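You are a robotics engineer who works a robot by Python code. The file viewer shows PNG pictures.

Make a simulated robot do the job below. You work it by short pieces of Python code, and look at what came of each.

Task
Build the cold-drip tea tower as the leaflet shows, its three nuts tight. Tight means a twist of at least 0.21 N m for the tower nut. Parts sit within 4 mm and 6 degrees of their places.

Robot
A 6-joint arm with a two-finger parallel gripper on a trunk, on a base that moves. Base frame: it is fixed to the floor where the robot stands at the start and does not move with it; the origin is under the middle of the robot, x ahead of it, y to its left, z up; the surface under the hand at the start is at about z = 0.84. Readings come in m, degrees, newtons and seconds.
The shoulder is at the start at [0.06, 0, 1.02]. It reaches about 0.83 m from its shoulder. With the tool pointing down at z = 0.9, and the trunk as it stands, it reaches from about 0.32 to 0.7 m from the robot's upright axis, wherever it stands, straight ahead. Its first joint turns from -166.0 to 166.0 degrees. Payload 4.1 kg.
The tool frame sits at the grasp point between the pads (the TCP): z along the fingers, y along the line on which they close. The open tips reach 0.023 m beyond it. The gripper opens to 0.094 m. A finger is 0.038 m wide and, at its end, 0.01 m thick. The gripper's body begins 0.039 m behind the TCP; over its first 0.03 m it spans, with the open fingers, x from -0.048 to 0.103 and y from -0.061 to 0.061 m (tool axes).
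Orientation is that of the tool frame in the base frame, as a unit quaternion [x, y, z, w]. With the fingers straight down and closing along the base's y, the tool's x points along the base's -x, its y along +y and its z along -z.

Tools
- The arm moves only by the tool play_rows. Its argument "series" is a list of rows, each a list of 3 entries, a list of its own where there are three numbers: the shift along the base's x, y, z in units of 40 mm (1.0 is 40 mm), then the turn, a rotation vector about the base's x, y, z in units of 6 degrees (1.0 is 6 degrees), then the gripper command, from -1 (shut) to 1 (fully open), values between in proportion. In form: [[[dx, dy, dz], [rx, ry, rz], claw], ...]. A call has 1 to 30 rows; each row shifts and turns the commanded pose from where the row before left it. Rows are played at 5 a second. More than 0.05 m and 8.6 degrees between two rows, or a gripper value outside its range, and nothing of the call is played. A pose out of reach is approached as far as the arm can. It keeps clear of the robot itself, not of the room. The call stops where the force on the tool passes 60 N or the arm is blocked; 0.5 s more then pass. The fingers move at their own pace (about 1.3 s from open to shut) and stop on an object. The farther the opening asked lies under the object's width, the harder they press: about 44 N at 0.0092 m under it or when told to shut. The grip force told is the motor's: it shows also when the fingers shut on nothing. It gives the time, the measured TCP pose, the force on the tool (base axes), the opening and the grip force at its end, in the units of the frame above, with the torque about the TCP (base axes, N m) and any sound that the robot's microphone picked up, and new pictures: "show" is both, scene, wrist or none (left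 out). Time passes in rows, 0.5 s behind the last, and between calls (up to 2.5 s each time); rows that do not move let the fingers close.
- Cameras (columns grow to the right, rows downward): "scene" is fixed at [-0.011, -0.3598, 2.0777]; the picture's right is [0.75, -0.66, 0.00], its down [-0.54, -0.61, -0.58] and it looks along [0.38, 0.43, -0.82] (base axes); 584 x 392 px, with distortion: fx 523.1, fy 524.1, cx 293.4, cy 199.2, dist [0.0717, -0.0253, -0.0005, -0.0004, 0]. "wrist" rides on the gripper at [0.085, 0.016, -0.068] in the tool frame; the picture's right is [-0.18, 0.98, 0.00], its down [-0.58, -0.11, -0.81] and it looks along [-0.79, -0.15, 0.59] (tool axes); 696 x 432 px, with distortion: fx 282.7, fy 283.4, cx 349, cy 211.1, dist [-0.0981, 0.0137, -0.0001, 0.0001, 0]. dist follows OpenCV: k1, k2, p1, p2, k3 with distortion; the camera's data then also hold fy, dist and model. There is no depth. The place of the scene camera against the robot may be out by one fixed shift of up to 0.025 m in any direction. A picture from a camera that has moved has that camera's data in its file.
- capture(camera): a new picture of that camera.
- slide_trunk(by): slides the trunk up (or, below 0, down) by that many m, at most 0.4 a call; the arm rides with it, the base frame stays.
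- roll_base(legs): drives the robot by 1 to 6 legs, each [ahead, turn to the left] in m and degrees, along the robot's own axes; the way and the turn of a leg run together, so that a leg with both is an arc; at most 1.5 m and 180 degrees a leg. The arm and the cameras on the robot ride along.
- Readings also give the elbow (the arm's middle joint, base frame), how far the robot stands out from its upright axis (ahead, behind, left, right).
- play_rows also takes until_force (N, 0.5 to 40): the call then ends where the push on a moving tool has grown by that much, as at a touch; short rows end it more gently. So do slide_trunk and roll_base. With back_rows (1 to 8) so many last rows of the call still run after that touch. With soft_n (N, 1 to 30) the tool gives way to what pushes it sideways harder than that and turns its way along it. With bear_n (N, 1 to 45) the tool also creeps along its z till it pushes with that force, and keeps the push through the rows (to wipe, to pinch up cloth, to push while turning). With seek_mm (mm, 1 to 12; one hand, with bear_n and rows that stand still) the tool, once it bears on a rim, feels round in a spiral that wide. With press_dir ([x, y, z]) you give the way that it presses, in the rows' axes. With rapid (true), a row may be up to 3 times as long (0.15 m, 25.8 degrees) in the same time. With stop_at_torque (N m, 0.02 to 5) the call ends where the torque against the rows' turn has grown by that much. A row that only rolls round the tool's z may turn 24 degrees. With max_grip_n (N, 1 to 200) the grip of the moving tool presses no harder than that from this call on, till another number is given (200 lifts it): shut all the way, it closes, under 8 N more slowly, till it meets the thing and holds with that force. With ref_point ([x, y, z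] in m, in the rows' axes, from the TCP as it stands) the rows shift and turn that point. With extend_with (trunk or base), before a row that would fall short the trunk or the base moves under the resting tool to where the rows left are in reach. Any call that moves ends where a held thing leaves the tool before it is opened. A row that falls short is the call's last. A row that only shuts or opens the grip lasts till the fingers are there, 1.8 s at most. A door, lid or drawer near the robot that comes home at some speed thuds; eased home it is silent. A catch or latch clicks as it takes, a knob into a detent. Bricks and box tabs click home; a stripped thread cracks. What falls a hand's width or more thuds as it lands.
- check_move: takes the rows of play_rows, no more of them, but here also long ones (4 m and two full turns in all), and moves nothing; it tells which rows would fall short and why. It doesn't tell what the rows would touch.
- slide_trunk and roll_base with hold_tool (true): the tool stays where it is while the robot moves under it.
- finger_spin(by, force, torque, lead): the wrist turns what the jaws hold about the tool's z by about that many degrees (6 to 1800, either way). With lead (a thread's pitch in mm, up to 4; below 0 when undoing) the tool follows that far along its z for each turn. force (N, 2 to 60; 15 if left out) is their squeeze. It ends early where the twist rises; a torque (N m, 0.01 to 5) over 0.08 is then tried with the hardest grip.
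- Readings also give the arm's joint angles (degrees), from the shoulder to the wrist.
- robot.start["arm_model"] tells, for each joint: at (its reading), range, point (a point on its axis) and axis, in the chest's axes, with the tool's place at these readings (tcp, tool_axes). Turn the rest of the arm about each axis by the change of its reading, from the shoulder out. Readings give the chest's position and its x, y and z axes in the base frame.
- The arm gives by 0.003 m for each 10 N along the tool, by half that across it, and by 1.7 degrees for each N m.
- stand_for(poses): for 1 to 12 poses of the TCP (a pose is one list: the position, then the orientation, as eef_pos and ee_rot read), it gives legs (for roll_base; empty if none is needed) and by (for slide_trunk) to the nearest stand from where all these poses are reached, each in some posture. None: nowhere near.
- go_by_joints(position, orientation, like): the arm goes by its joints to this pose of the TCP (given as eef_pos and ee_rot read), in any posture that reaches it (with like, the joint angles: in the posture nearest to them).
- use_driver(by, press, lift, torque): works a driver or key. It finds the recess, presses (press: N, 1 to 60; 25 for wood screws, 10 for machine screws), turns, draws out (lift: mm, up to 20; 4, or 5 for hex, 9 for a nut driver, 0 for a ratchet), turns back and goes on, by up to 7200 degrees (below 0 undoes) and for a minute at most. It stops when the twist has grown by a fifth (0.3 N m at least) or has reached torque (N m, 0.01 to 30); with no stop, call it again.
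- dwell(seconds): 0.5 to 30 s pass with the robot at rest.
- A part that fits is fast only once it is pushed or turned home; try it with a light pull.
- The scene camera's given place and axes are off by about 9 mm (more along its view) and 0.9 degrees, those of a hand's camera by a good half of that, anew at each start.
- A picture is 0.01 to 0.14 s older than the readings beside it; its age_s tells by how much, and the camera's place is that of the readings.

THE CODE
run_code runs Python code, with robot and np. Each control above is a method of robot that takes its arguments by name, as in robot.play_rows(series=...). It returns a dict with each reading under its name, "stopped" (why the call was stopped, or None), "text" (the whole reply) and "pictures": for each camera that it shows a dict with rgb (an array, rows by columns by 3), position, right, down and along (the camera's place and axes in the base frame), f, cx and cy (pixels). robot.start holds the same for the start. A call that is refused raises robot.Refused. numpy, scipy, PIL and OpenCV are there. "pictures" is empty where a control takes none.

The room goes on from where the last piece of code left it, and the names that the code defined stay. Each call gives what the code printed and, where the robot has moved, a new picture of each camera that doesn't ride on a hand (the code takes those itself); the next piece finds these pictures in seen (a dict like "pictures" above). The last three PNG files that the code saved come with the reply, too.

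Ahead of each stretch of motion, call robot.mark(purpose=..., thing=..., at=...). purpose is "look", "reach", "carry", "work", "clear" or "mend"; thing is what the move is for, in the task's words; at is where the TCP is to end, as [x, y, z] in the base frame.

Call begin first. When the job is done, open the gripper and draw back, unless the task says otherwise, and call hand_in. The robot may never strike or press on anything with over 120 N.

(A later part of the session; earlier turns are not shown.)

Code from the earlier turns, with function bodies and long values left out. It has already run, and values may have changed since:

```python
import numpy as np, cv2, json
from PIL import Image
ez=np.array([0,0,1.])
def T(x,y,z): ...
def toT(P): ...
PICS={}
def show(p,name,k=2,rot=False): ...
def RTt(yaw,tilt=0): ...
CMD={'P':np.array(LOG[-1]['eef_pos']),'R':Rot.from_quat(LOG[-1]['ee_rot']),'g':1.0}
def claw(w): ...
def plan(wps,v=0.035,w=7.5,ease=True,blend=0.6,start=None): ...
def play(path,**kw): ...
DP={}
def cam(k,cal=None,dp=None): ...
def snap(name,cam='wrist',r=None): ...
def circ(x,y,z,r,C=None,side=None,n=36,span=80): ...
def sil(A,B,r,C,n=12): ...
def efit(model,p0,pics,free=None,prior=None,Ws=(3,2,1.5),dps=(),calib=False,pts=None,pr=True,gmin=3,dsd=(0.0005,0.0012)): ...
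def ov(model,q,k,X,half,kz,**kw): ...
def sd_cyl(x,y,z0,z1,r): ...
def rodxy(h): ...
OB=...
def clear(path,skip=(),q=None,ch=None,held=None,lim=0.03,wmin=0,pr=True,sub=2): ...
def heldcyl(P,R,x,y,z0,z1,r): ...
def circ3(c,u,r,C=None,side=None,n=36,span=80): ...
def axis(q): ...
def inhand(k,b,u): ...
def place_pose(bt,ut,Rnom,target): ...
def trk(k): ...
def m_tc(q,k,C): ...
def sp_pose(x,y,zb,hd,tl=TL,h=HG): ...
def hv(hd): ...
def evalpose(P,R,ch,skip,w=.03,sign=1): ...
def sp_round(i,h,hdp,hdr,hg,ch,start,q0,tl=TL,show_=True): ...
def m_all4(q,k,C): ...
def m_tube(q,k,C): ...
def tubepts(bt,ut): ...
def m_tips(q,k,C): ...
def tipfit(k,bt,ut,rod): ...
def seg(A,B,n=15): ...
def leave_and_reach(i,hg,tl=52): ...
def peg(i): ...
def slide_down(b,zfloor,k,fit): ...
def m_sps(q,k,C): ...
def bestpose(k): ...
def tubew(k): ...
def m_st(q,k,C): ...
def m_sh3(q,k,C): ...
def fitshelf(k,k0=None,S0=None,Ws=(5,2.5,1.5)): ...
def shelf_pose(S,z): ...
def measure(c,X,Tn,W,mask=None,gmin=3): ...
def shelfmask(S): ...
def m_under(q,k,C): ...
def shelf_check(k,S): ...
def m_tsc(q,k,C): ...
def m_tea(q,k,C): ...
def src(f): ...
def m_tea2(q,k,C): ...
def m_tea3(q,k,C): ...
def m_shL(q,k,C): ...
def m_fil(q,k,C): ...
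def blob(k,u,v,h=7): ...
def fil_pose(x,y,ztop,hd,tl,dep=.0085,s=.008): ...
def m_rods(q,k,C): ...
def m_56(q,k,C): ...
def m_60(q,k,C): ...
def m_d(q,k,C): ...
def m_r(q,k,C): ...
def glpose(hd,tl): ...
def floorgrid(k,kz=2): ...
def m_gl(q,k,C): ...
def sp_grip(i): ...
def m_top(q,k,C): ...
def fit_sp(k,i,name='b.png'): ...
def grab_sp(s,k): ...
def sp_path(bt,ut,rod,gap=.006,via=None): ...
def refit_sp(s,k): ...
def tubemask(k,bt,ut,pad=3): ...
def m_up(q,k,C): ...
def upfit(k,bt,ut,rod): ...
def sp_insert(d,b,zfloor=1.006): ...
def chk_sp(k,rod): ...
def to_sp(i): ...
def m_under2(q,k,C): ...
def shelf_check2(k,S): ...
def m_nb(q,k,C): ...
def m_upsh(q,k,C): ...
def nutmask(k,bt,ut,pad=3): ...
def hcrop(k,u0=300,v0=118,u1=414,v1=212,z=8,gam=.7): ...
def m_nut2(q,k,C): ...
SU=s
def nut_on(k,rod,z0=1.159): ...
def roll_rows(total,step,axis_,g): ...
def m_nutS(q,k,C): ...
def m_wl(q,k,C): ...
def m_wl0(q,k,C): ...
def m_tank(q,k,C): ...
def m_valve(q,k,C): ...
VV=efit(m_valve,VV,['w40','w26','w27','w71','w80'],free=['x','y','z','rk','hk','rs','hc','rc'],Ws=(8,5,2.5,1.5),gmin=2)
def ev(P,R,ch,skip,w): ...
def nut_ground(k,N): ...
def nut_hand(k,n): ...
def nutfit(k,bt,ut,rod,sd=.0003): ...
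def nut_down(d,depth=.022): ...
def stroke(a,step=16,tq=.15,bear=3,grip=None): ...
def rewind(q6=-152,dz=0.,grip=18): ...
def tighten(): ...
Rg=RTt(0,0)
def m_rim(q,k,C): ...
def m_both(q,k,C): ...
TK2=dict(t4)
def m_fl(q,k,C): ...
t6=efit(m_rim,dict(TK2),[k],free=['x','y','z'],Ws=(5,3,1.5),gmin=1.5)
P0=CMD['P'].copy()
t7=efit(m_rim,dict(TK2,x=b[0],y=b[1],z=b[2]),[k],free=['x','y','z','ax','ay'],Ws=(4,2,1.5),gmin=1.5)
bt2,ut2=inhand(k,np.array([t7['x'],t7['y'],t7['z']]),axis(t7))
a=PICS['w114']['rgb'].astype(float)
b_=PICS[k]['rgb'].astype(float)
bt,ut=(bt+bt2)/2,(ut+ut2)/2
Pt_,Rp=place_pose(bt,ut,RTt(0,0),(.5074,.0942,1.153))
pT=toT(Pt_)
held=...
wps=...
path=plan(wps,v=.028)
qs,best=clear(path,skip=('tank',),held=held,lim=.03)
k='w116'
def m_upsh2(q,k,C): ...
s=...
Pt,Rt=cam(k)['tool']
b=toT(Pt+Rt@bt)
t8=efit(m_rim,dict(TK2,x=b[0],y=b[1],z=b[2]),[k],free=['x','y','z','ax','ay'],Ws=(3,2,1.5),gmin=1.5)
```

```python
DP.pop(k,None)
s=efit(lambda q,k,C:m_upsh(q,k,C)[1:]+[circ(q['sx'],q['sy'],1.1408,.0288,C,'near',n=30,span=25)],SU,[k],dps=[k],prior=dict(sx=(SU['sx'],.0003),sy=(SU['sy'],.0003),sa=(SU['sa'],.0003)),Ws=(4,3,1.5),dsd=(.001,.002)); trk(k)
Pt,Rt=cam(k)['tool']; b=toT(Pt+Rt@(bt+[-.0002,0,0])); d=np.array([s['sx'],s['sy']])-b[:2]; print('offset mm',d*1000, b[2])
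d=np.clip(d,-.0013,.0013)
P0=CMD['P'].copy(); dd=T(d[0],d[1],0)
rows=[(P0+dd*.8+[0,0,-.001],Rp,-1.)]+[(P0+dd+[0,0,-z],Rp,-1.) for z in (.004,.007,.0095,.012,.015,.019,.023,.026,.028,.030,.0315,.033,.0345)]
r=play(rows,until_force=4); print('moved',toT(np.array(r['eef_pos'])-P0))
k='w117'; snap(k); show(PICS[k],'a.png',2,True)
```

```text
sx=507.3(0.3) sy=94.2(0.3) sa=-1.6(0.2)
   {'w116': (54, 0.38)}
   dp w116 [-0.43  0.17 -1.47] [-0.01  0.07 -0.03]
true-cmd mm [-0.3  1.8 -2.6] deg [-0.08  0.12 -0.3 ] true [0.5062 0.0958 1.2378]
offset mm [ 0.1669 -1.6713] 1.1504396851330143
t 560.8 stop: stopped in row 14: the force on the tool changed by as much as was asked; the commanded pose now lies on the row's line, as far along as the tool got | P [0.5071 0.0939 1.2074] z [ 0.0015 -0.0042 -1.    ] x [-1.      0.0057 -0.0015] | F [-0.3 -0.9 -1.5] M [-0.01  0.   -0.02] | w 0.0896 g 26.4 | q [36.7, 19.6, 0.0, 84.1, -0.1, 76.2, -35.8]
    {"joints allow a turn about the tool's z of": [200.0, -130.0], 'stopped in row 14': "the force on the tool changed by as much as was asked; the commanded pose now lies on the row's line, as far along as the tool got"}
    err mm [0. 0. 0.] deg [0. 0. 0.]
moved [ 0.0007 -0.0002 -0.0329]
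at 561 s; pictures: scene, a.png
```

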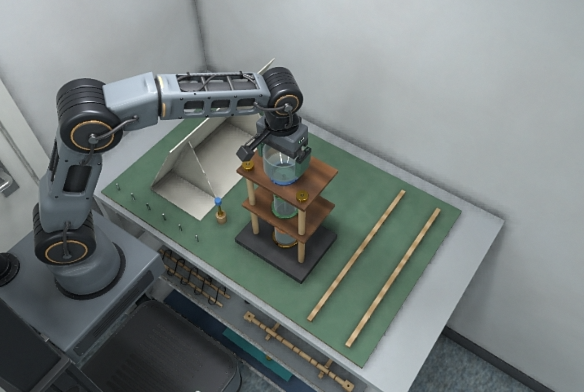

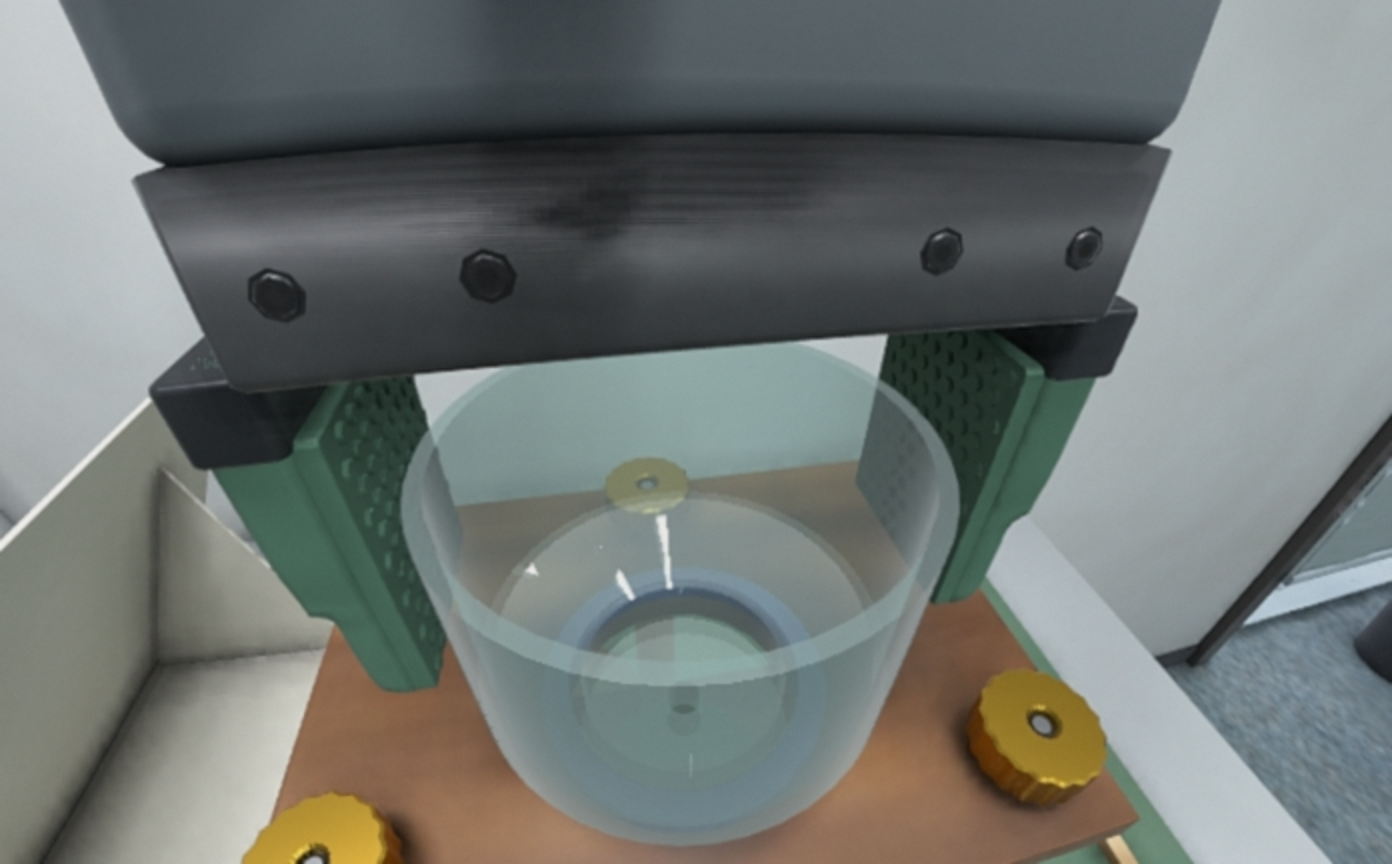

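```python
P0=CMD['P'].copy(); R0=CMD['R']
robot.mark(purpose='clear',thing='tank',at=[float(v) for v in P0+[0,0,.05]])
r=play([(P0,R0,1.)]*2)
k='w118'; snap(k)
Pt,Rt=cam(k)['tool']; b=toT(Pt+Rt@bt)
t9=efit(m_rim,dict(TK2,x=b[0],y=b[1],z=b[2]),[k],free=['x','y','z','ax','ay'],Ws=(4,2,1.5),gmin=1.5)
print(inhand(k,np.array([t9['x'],t9['y'],t9['z']]),axis(t9)), 'rim in tool',Rt.T@(T(*(np.array([t9['x'],t9['y'],t9['z']])+t9['H']*axis(t9)))-Pt)*1000)
```

```text
t 561.6 stop: None | P [0.5072 0.0937 1.2073] z [ 0.0017 -0.0022 -1.    ] x [-1.      0.0057 -0.0018] | F [-0.6 -0.1 -0.8] M [-0.02  0.04  0.03] | w 0.0939 g 0.2 | q [36.7, 19.6, 0.0, 84.1, -0.1, 76.2, -35.8]
    {'mean force': [0.09, 0.28, -0.81], "joints allow a turn about the tool's z of": [200.0, -130.0]}
    err mm [ 0.1 -0.1 -0.1] deg [ 0.11 -0.01  0.  ]
x=508.3(0.1) y=93.5(0.1) z=1120.7(0.1) ax=-0.3(0.1) ay=0.1(0.1)
   {'w118': (61, 0.12)}
(array([-0.0012,  0.0001,  0.0873]), array([ 0.0023, -0.0018, -1.    ])) rim in tool [-0.9876 -0.0614 -9.1705]
at 562 s; pictures: scene
```

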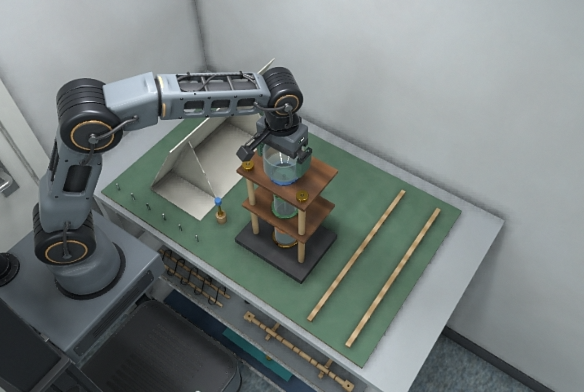

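```python
TKS=dict(t9); print(VV)
OB['tank']=sd_cyl(.5078,.0938,1.12,1.218,.045)
Pv=T(VV['x'],VV['y'],.985); Rv=RTt(0,0); gv=claw(.034)
up=[(P0+[0,0,z],R0,1.) for z in (.004,.012,.022,.032)]
wps=[(P0+[0,0,.058],R0,1.),(T(.485,.20,1.268),Rv,.4),(T(.462,.272,1.21),Rv,0.),(T(VV['x'],VV['y'],1.06),Rv,gv),(Pv,Rv,gv)]
path=up+plan(wps,start=up[-1],ease=False)[:-1]+[(Pv+[0,0,.008],Rv,gv),(Pv,Rv,gv)]
print(np.array([toT(p[0]) for p in path]).round(3))
qs,best=clear(path[4:],lim=.04)
```

```text
{'x': np.float64(0.4590892289111319), 'y': np.float64(0.27944772356339226), 'z': np.float64(0.9468640522498953), 'ax': 0, 'ay': 0, 'rk': np.float64(0.00881821839201136), 'hk': np.float64(0.01522654267257926), 'rs': np.float64(0.003827507312025429), 'hc': np.float64(0.06823226634721975), 'rc': np.float64(0.007777628661261054)}
[[0.507 0.094 1.211]
 [0.507 0.094 1.219]
 [0.507 0.094 1.229]
 [0.507 0.094 1.239]
 [0.505 0.105 1.263]
 [0.498 0.137 1.266]
 [0.491 0.171 1.267]
 [0.484 0.203 1.262]
 [0.475 0.231 1.243]
 [0.467 0.257 1.222]
 [0.462 0.272 1.194]
 [0.461 0.274 1.16 ]
 [0.46  0.276 1.125]
 [0.46  0.278 1.09 ]
 [0.459 0.279 1.055]
 [0.459 0.279 1.02 ]
 [0.459 0.279 0.993]
 [0.459 0.279 0.985]]
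n 14 maxerr 0.0 qmin [ 16.  -2.  78.  -0.  32. -35.] qmax [ 36.  20. 128.   0.  85. -16.] maxstep [4. 5. 7. 0. 6. 3.] end [ 16.  20. 128.  -0.  32. -16.]
   clear: valve 15@13 finger, tank 22@0 finger, shU 28@13 arm, gus 29@13 finger, nutC 33@13 arm, leaf 37@11 hand
at 562 s; pictures: none, as the robot has not moved
```

```python
up=[(P0+[0,0,z],R0,1.) for z in (.004,.012,.023,.036,.05)]
wps=[(P0+[0,0,.062],R0,1.),(T(.485,.20,1.27),Rv,.4),(T(.462,.272,1.21),Rv,0.),(T(VV['x'],VV['y'],1.06),Rv,gv),(Pv,Rv,gv)]
path=up+plan(wps,start=up[-1],ease=False,v=.034)[:-1]+[(Pv+[0,0,.008],Rv,gv),(Pv,Rv,gv)]
qs,best=clear(path[4:],lim=.04)
robot.mark(purpose='reach',thing='valve needle',at=[float(v) for v in T(VV['x'],VV['y'],.950)])
r=play(path)
k='w119'; snap(k); show(PICS[k],'a.png',2,True); trk(k)
v1=efit(m_valve,VV,[k],free=['x','y','z'],Ws=(5,3,1.5),gmin=2)
ov(m_valve,v1,k,(VV['x'],VV['y'],.91),70,8,name='b.png')
```

```text
n 16 maxerr 0.0 qmin [ 16.  -2.  77.  -0.  32. -36.] qmax [ 37.  20. 128.   0.  85. -16.] maxstep [3. 4. 6. 0. 6. 3.] end [ 16.  20. 128.  -0.  32. -16.]
   clear: valve 15@15 finger, tank 16@0 finger, shU 28@15 arm, gus 29@15 finger, nutC 33@15 arm, leaf 37@13 hand
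t 566.5 stop: None | P [0.459  0.2785 0.9872] z [-0.0015  0.0042 -1.    ] x [-1.      0.0015  0.0015] | F [-0.2 -0.6  0.2] M [-0.01  0.02  0.  ] | w 0.0347 g 0.0 | q [16.5, 19.9, 0.0, 128.3, 0.3, 32.0, -16.2]
    {"joints allow a turn about the tool's z of": [190.0, -150.0]}
    err mm [-0.1 -1.   2.2] deg [ 0.24  0.09 -0.09]
true-cmd mm [-0.5 -0.4  1.4] deg [ 0.26  0.12 -0.11] true [0.4585 0.279  0.9864]
x=460.4(0.2) y=279.3(0.0) z=946.8(0.2)
   {'w119': (72, 0.29)}
at 567 s; pictures: scene, a.png, b.png
```

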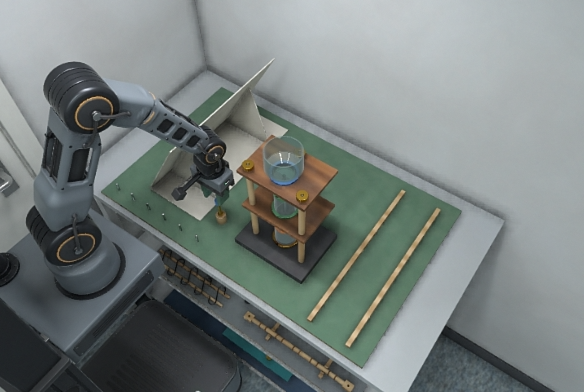

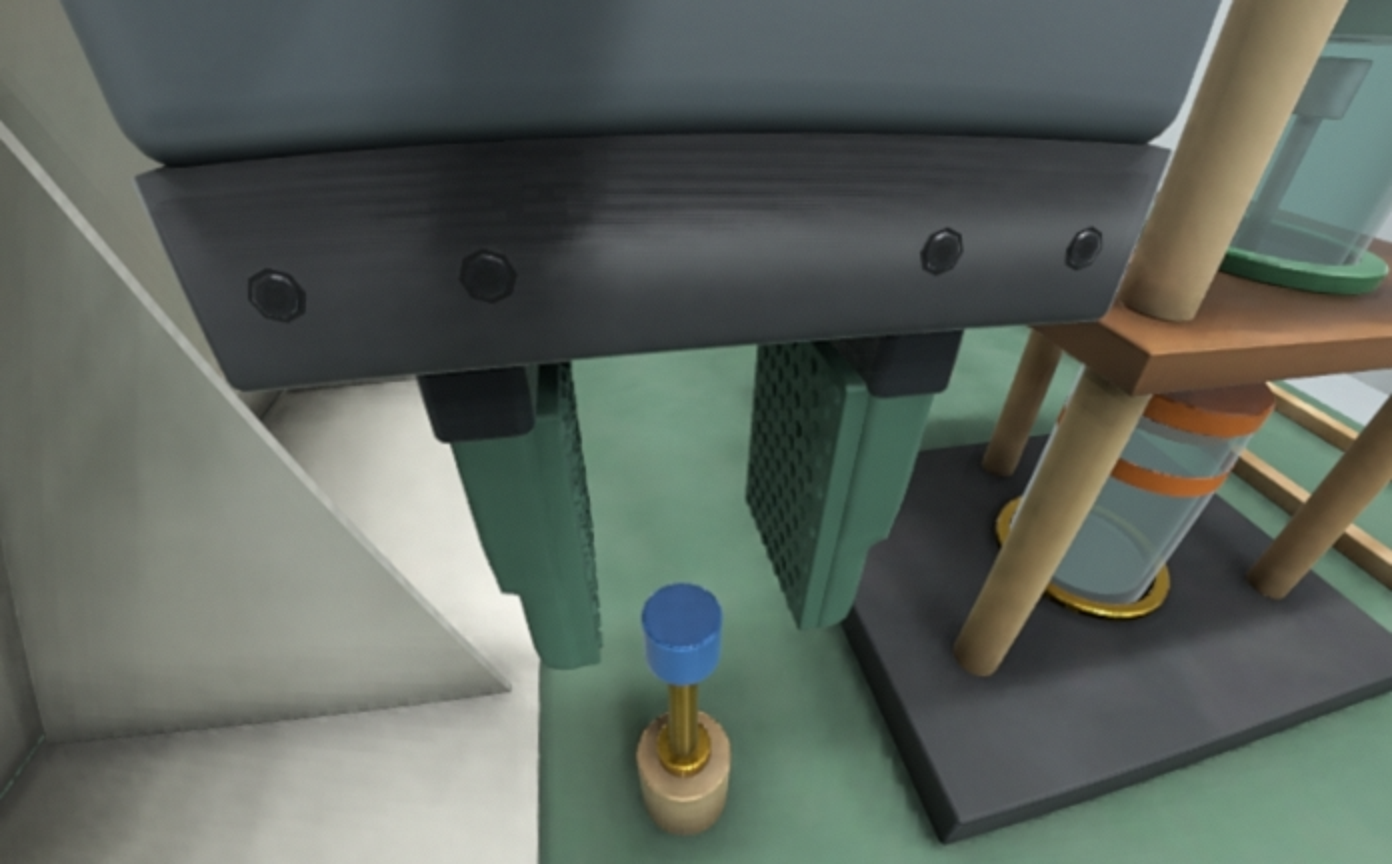

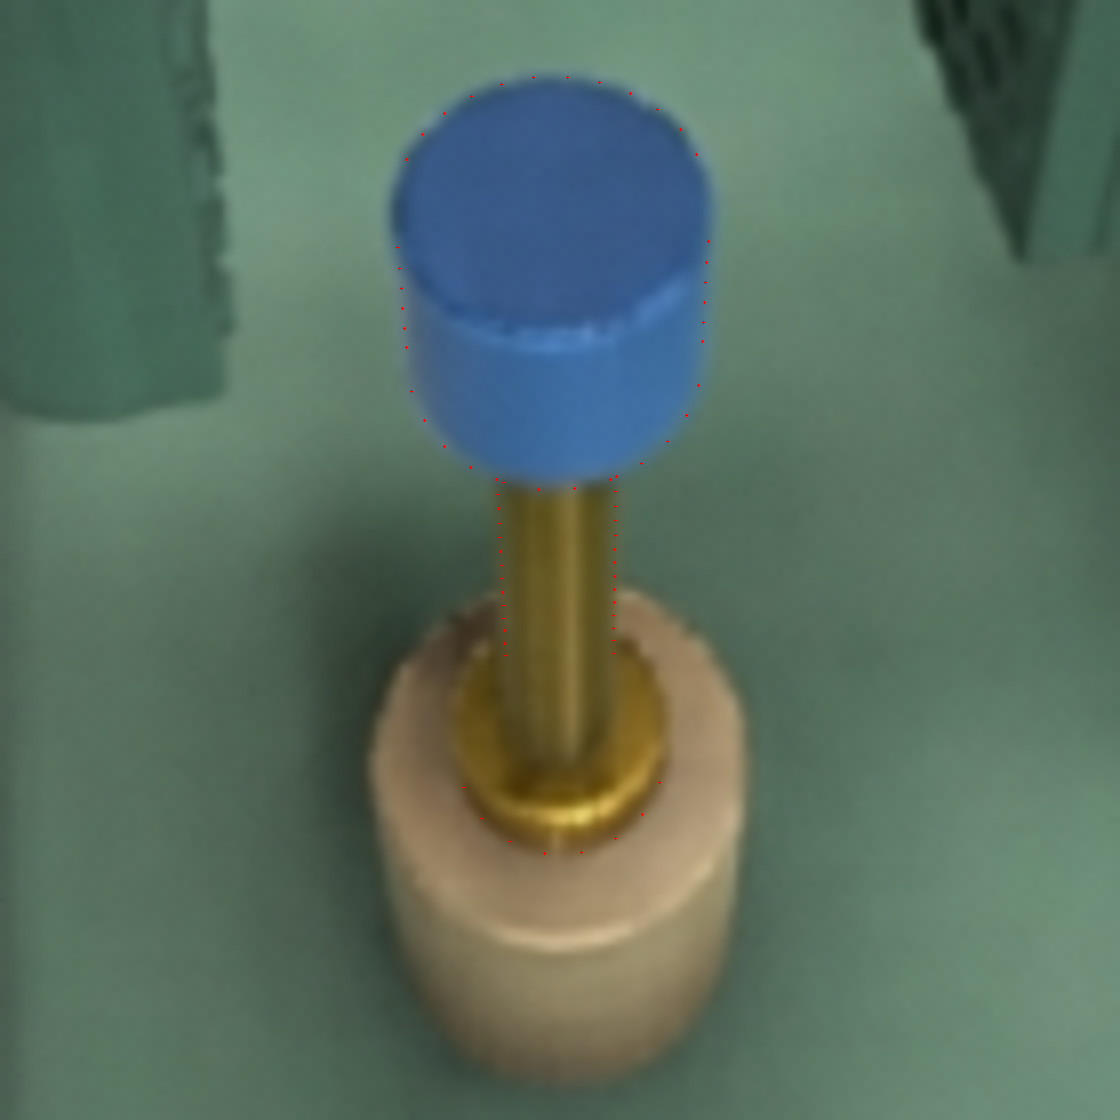

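```python
Pg=T(.4602,.2794,.951)
path=plan([(Pg+[0,0,.02],Rv,gv),(Pg,Rv,gv)],v=.012); clear(path,skip=('valve',),lim=.04)
r=play(path)
k='w120'; snap(k); trk(k)
v2=efit(m_valve,v1,[k],free=['x','y','z'],Ws=(5,3,1.5),gmin=2)
b_,u_=inhand(k,np.array([v2['x'],v2['y'],v2['z']]),ez); print('knob top in tool',b_*1000)
if abs(b_[1])<.0015 and abs(b_[0])<.004:
    r=play([(CMD['P'],Rv,-1.)]*2,max_grip_n=25)
    k='w121'; snap(k); trk(k)
    v3=efit(m_valve,v2,[k],free=['x','y','z','ax','ay'],Ws=(5,3,1.5),gmin=2)
    bv,uv=inhand(k,np.array([v3['x'],v3['y'],v3['z']]),axis(v3)); print(bv*1000,uv)
    ov(m_valve,v3,k,(VV['x'],VV['y'],.91),100,6,name='b.png')
```

```text
n 4 maxerr 0.0 qmin [ 16.  21. 128.  -0.  26. -16.] qmax [ 16.  26. 128.  -0.  31. -16.] maxstep [0. 2. 0. 0. 2. 0.] end [ 16.  26. 128.  -0.  26. -16.]
   clear: gus 22@3 finger, leaf 22@3 arm, shU 24@2 arm, nutC 33@2 arm, uC 38@3 arm
t 567.7 stop: None | P [0.459  0.2787 0.9523] z [-0.0015  0.0042 -1.    ] x [-1.      0.0015  0.0015] | F [-0.1  0.2  0.2] M [ 0.01  0.03 -0.04] | w 0.0347 g 0.3 | q [16.4, 25.7, 0.0, 127.9, 0.4, 26.6, -16.2]
    {"joints allow a turn about the tool's z of": [190.0, -150.0]}
    err mm [-1.2 -0.7  1.3] deg [ 0.24  0.09 -0.09]
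true-cmd mm [-0.8 -1.   0.8] deg [ 0.24  0.19 -0.08] true [0.4594 0.2784 0.9518]
x=459.6(0.1) y=279.0(0.0) z=946.7(0.1)
   {'w120': (72, 0.4)}
knob top in tool [-0.2438  0.5323  5.0859]
t 569.3 stop: None | P [0.459  0.279  0.9526] z [ 0.0005  0.004  -1.    ] x [-1.      0.0015 -0.0005] | F [ 0.1 -0.5  0.3] M [0.01 0.01 0.  ] | w 0.0173 g 21.4 | q [16.4, 25.6, 0.0, 127.9, 0.4, 26.6, -16.1]
    {'mean force': [-0.1, 0.18, 0.07], "joints allow a turn about the tool's z of": [190.0, -150.0]}
    err mm [-1.2 -0.4  1.6] deg [ 0.23 -0.03 -0.09]
true-cmd mm [-0.8 -0.7  1.1] deg [ 0.23  0.12 -0.09] true [0.4594 0.2787 0.9521]
x=461.2(0.3) y=278.2(0.1) z=945.9(0.2) ax=1.6(0.3) ay=-1.5(0.2)
   {'w121': (48, 0.17)}
[-1.7912 -0.5129  6.1927] [-0.0143 -0.0107 -0.9998]
at 569 s; pictures: scene, b.png
```

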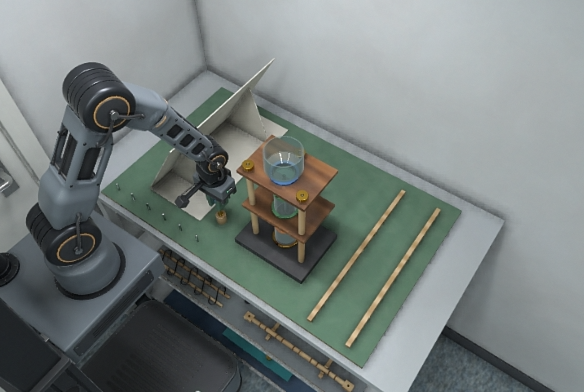

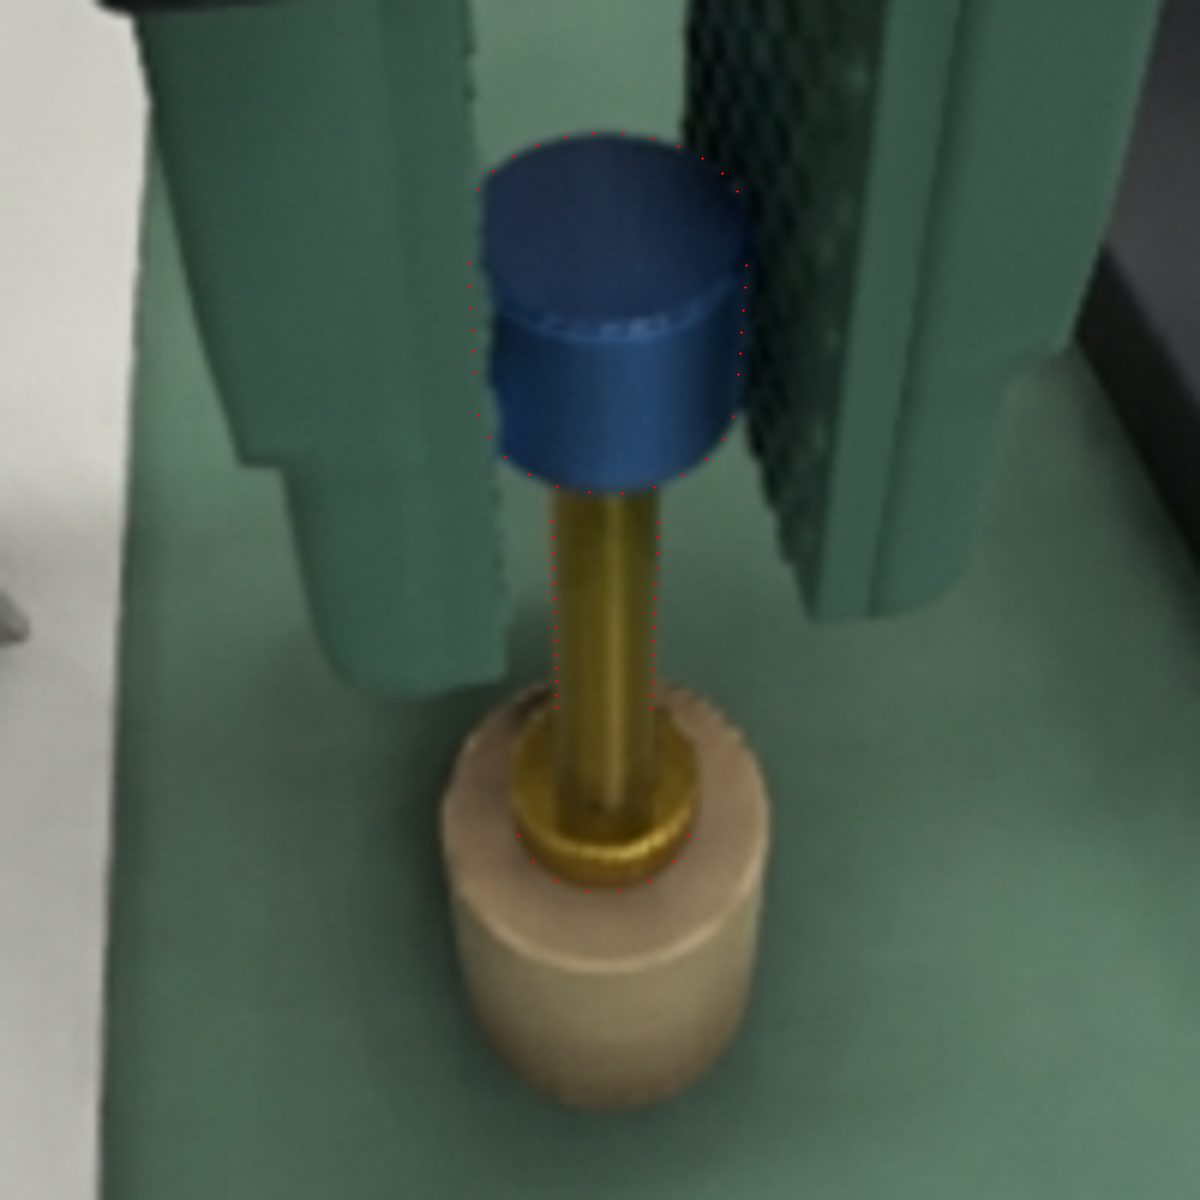

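```python
robot.mark(purpose='carry',thing='valve needle',at=[float(v) for v in T(.5078,.0938,1.21)])
P0=CMD['P'].copy()
r=play([(P0+[0,0,z],Rv,-1.) for z in (.003,.008,.013,.018,.023,.028,.033,.038,.043,.048)],until_force=4)
k='w122'; snap(k); trk(k); snap('s122','scene')
Pt,Rt=cam(k)['tool']; b=toT(Pt+Rt@bv)
v4=efit(m_valve,dict(v3,x=b[0],y=b[1],z=b[2]),[k],free=['x','y','z','ax','ay'],Ws=(5,3,1.5),gmin=2)
print(inhand(k,np.array([v4['x'],v4['y'],v4['z']]),axis(v4)))
ov(m_valve,v4,k,(VV['x'],VV['y'],.95),100,6,name='b.png')
Image.fromarray(PICS['s122']['rgb']).crop((190,150,260,240)).resize((700,900),Image.BICUBIC).save('a.png')
```

```text
t 571.8 stop: None | P [0.4586 0.2777 0.9996] z [ 0.0005  0.004  -1.    ] x [-1.      0.0015 -0.0005] | F [ 0.3 -0.4 -0.5] M [-0.02 -0.01  0.02] | w 0.0173 g 21.4 | q [16.3, 17.8, 0.0, 127.9, 0.3, 34.5, -16.0]
    {"joints allow a turn about the tool's z of": [190.0, -150.0]}
    err mm [-1.6 -1.7  0.6] deg [ 0.23 -0.03 -0.09]
true-cmd mm [-1.4 -0.6  1.3] deg [ 0.19  0.03 -0.13] true [0.4588 0.2788 1.0003]
x=460.7(0.3) y=278.3(0.1) z=994.1(0.2) ax=1.9(0.4) ay=-1.2(0.2)
   {'w122': (47, 0.13)}
(array([-0.0019, -0.0005,  0.0062]), array([-0.0181, -0.009 , -0.9998]))
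at 572 s; pictures: scene, b.png, a.png
```

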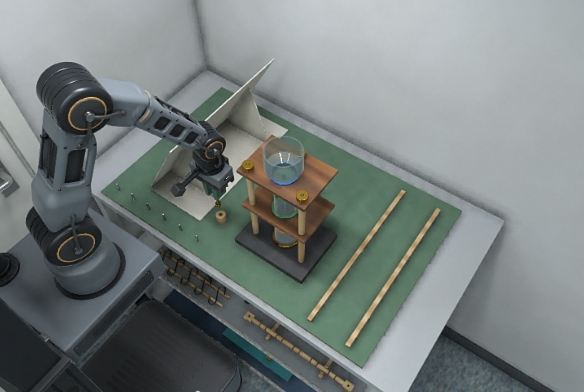

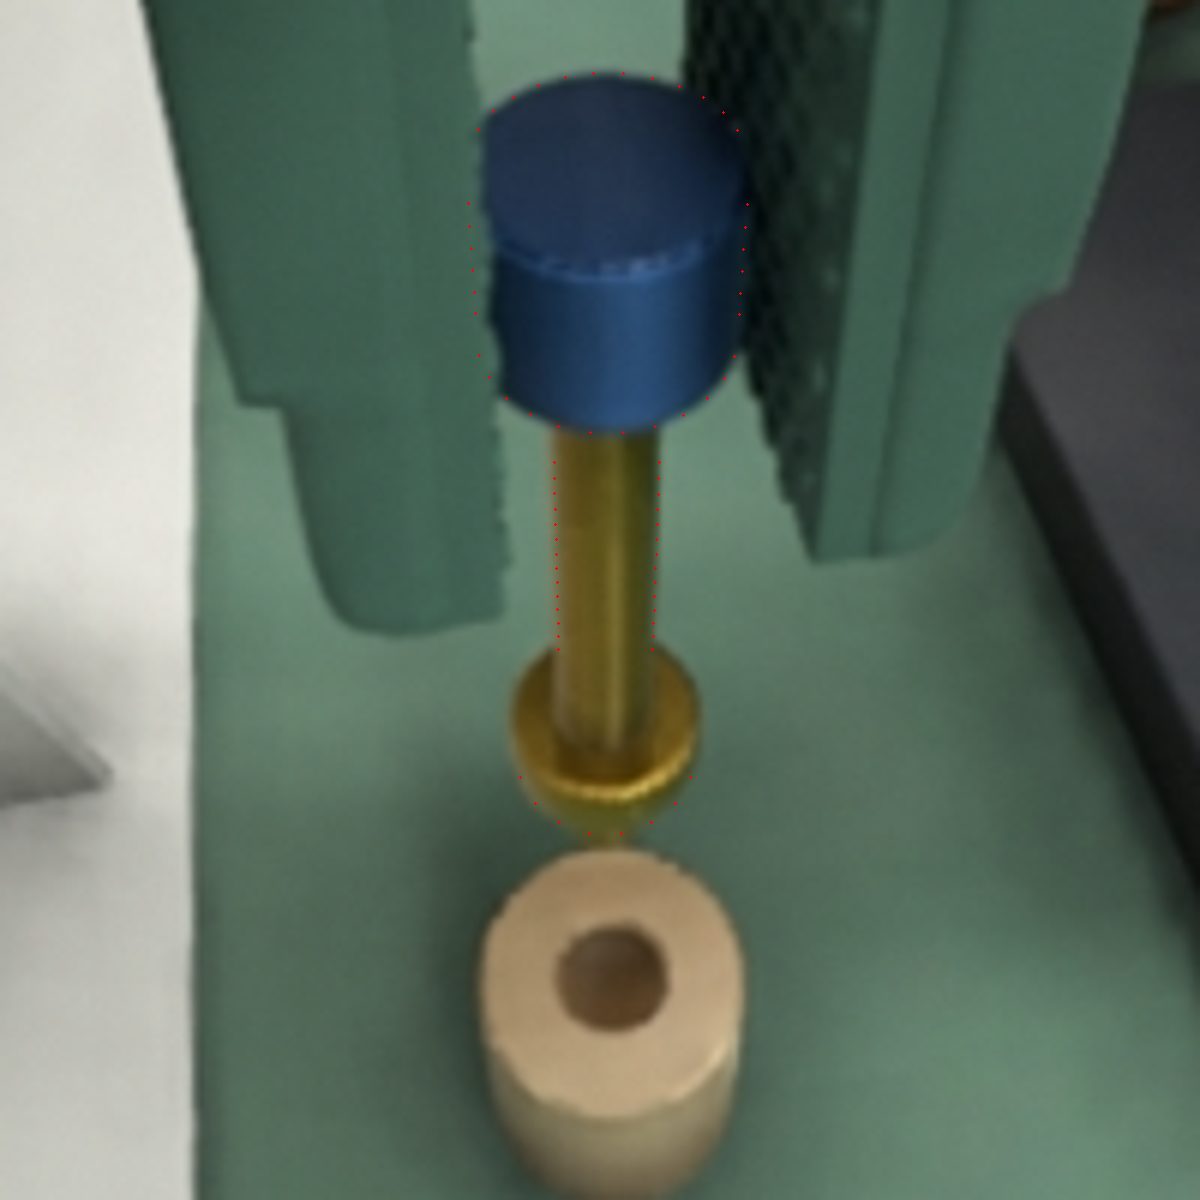

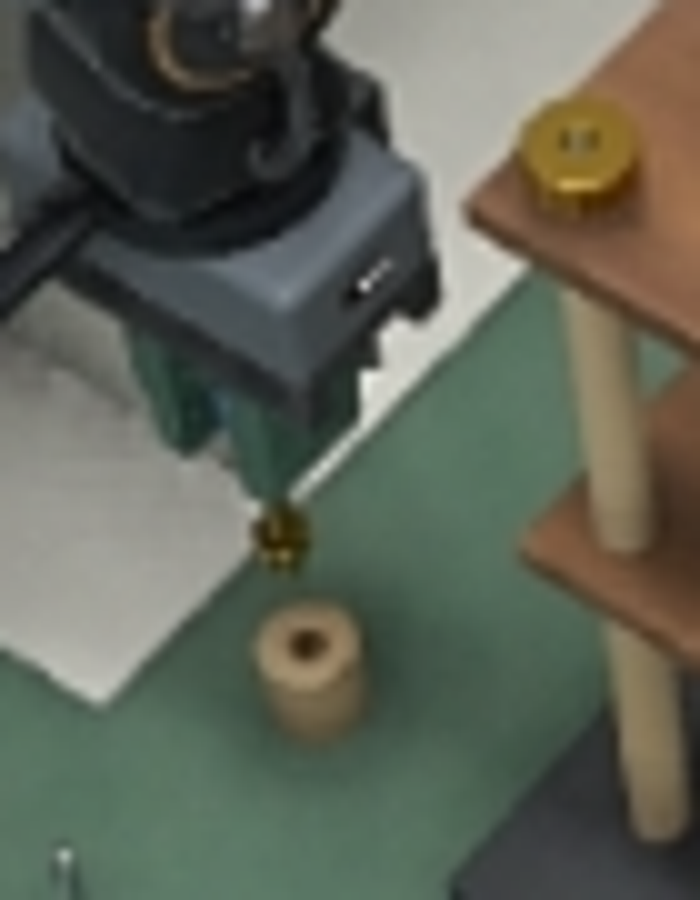

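```python
def m_v2(q,k,C):
    t=np.array([q['x'],q['y'],q['z']]); u=axis(q); P=lambda h:t-h*u
    cs=[circ3(t,u,q['rk'],C,'far',span=70,n=24),circ3(P(q['hk']),u,q['rk'],C,'near',span=60,n=24)]+sil(P(q['hk']+.012),P(q['hc']-.016),q['rs'],C,14)
    cf=circ3(P(q['hc']-q['tc']),u,q['rc'],C,'far',span=100,n=40); 
    d=cf[0]-P(q['hc']-q['tc']); v=(P(0)-C); v=v-(v@u)*u; v/=np.linalg.norm(v); ok=(d@v)/q['rc']<np.cos(np.radians(42))
    cs+=[(cf[0][ok],cf[1][ok]),circ3(P(q['hc']),u,q['rc'],C,'near',span=75,n=20)]
    return cs
vq=dict(v2,tc=.004,rs=.0037)
va=efit(m_v2,dict(vq,x=v1['x'],y=v1['y']),['w119'],free=['x','y','rk','hk','rs','rc','tc','hc'],Ws=(2,1.5),gmin=2)
vb=efit(m_v2,vq,['w120'],free=['x','y','rk','hk','rs','rc','tc','hc'],Ws=(2,1.5),gmin=2)
vm={n:(va[n]+vb[n])/2 for n in va}
for k in ('w121','w122'):
    Pt,Rt=cam(k)['tool']; b=toT(Pt+Rt@np.array([-.0005,0,.0053]))
    vc=efit(m_v2,dict(vm,x=b[0],y=b[1],z=b[2]),[k],free=['x','y','z','ax','ay'],Ws=(3,2,1.5),gmin=2,prior=dict(z=(b[2],.0004)))
    b_,u_=inhand(k,np.array([vc['x'],vc['y'],vc['z']]),axis(vc)); print('top',b_*1000,u_,'tip',(b_-.082*u_)*1000)
def m_tip(q,k,C):
    t=np.array([q['x'],q['y'],q['z']]); u=axis(q); return m_v2(q,k,C)+[circ3(t-h*u,u,.0035,C,'near',span=75,n=14) for h in (.080,.085,.090)]
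ov(m_tip,vc,k,(VV['x'],VV['y'],.925),35,16,name='b.png')
```

```text
x=460.3(0.2) y=279.3(0.1) rk=8.9(0.1) hk=14.5(0.6) rs=3.6(0.1) rc=8.0(0.1) tc=3.5(0.9) hc=67.6(0.6)
   {'w119': (73, 0.18)}
x=459.5(0.1) y=279.0(0.0) rk=8.8(0.1) hk=14.3(0.3) rs=3.7(0.0) rc=8.2(0.1) tc=2.9(0.6) hc=67.2(0.4)
   {'w120': (74, 0.13)}
x=459.7(0.2) y=278.7(0.1) z=947.0(0.2) ax=0.1(0.2) ay=-0.6(0.2)
   {'w121': (62, 0.14)}
top [-0.2987 -0.0781  5.1325] [ 0.0007 -0.0023 -1.    ] tip [-0.3542  0.1092 87.1323]
x=459.0(0.2) y=278.8(0.1) z=995.2(0.2) ax=-1.1(0.2) ay=-0.1(0.2)
   {'w122': (60, 0.26)}
top [-0.152  -0.0291  5.091 ] [ 0.0117  0.0023 -0.9999] tip [-1.1113 -0.2146 87.0851]
at 572 s; pictures: b.png
```

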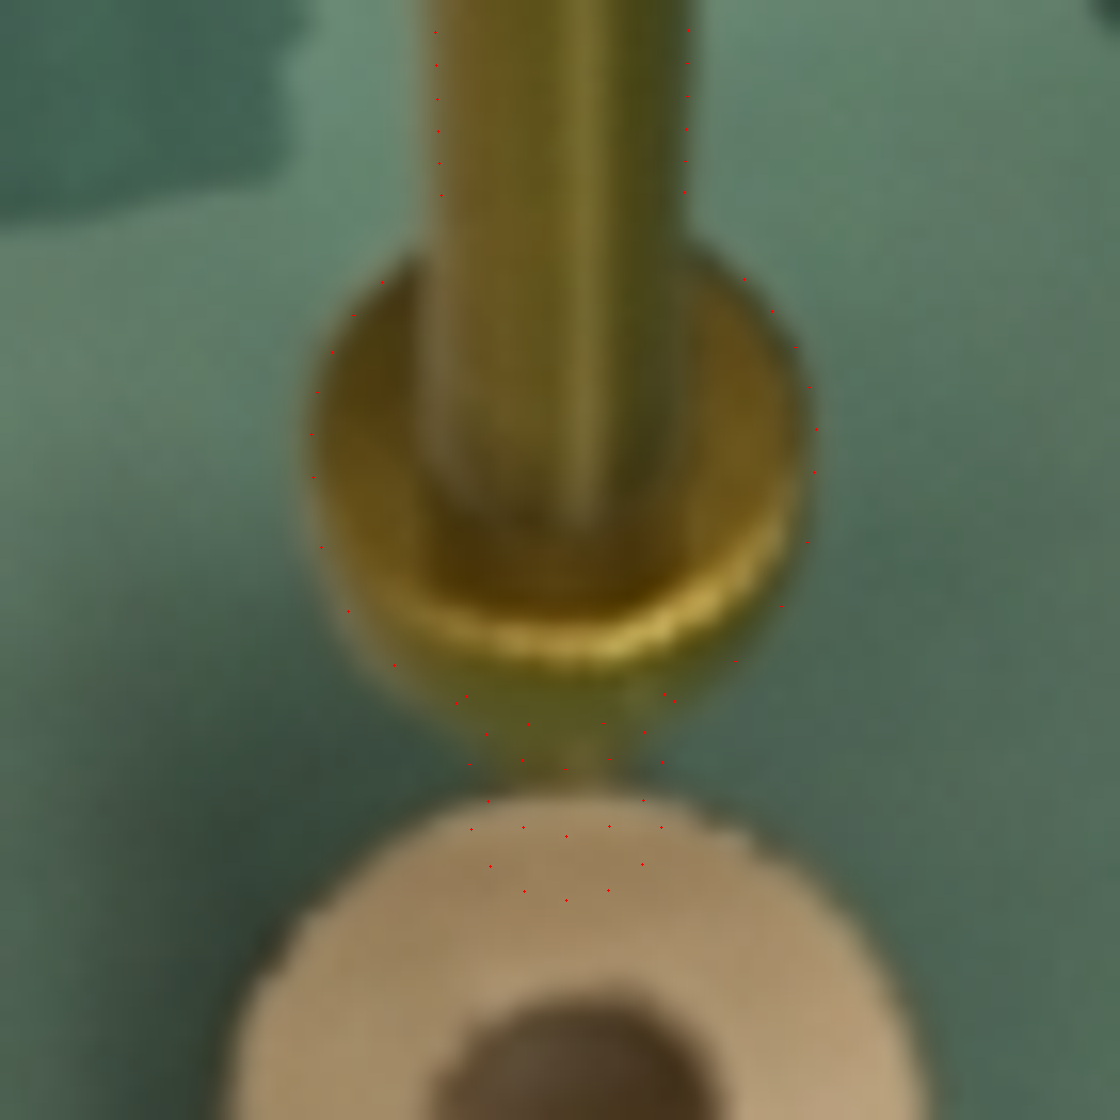

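```python
bv=np.array([-.0002,0,.0051]); uv=np.array([.003,-.001,-1.]); uv/=np.linalg.norm(uv); tipv=bv-.0825*uv
OB['valve']=sd_cyl(VV['x'],VV['y'],.848,.879,.015)
Pt_,Rp=place_pose(tipv,uv,RTt(0,0),(.5080,.0937,1.156)); pT=toT(Pt_); print(pT)
held=np.array([bv-h*uv+r*np.array([np.cos(a),np.sin(a),0]) for h,r in ((.083,.004),(.068,.008),(.04,.004)) for a in np.linspace(0,6.28,8)])
wps=[(T(.463,.275,1.10),Rv,-1.),(T(.472,.255,1.27),Rv,-1.),(T(.488,.19,1.335),Rp,-1.),(T(pT[0]-.002,pT[1]+.008,1.335),Rp,-1.),(Pt_+[0,0,.06],Rp,-1.),(Pt_,Rp,-1.)]
path=plan(wps,v=.033); 
def tankwall(X):
    a=np.abs(np.hypot(X[:,0]-.5080,X[:,1]-.0937)-.0433)-.0016; b=np.maximum(1.14-X[:,2],X[:,2]-1.218); return np.where((a>0)&(b>0),np.hypot(a,b),np.maximum(a,b))
OB['tankw']=tankwall
qs,best=clear(path,skip=('tank',),held=held,lim=.04,sub=4)
print(np.array([toT(p[0]) for p in path[-8:]]).round(3))
```

```text
[0.5078 0.0937 1.2436]
n 18 maxerr 0.0 qmin [ 16.  -1.  64.  -0.  37. -36.] qmax [ 37.  20. 127.  -0.  97. -16.] maxstep [3. 5. 7. 0. 6. 3.] end [ 37.  19.  79.  -0.  82. -36.]
   clear: shU 14@17 held, tankw 20@17 finger, leaf 38@1 hand
[[0.483 0.209 1.316]
 [0.489 0.184 1.333]
 [0.495 0.153 1.335]
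 [0.502 0.122 1.335]
 [0.506 0.1   1.322]
 [0.508 0.094 1.292]
 [0.508 0.094 1.26 ]
 [0.508 0.094 1.244]]
at 572 s; pictures: none, as the robot has not moved
```

```python
r=play(path)
k='w123'; snap(k); show(PICS[k],'a.png',2,True); trk(k)
ta=efit(m_rim,dict(TKS,ax=0,ay=0),[k],free=['x','y','z'],Ws=(5,3,1.5),gmin=1.5)
Pt,Rt=cam(k)['tool']; b=toT(Pt+Rt@bv)
vc=efit(m_v2,dict(vm,x=b[0],y=b[1],z=b[2]),[k],free=['x','y','z','ax','ay'],Ws=(3,2,1.5),gmin=2,prior=dict(z=(b[2],.0004)))
tip=np.array([vc['x'],vc['y'],vc['z']])-.0825*axis(vc); print('tip',tip,'by inhand',toT(Pt+Rt@tipv),'tank',ta['x'],ta['y'],ta['z'])
ov(lambda q,k,C:m_v2(vc,k,C)+[circ(ta['x'],ta['y'],ta['z']+.015,.005,n=20)],vc,k,(.508,.0937,1.15),45,12,name='b.png')
```

```text
t 575.7 stop: None | P [0.5056 0.0935 1.2442] z [ 0.0005  0.004  -1.    ] x [-1.     -0.0005 -0.0005] | F [ 0.9 -0.   0.2] M [0.01 0.01 0.01] | w 0.0173 g 21.9 | q [36.8, 19.1, 0.0, 78.9, 0.1, 82.2, -36.2]
    {"joints allow a turn about the tool's z of": [200.0, -130.0]}
    err mm [-2.2 -0.2  0.6] deg [ 0.29 -0.2   0.03]
true-cmd mm [-1.5  0.3  1. ] deg [ 0.25 -0.2  -0.02] true [0.5063 0.094  1.2446]
x=508.0(0.0) y=93.8(0.0) z=1121.6(0.1)
   {'w123': (74, 0.29)}
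x=506.6(0.2) y=93.7(0.1) z=1239.6(0.2) ax=-0.2(0.2) ay=-0.8(0.2)
   {'w123': (63, 0.32)}
tip [0.5068 0.0944 1.1571] by inhand [0.5068 0.0943 1.157 ] tank 0.5079789840639477 0.09383379313194756 1.1216209230201013
at 576 s; pictures: scene, a.png, b.png
```

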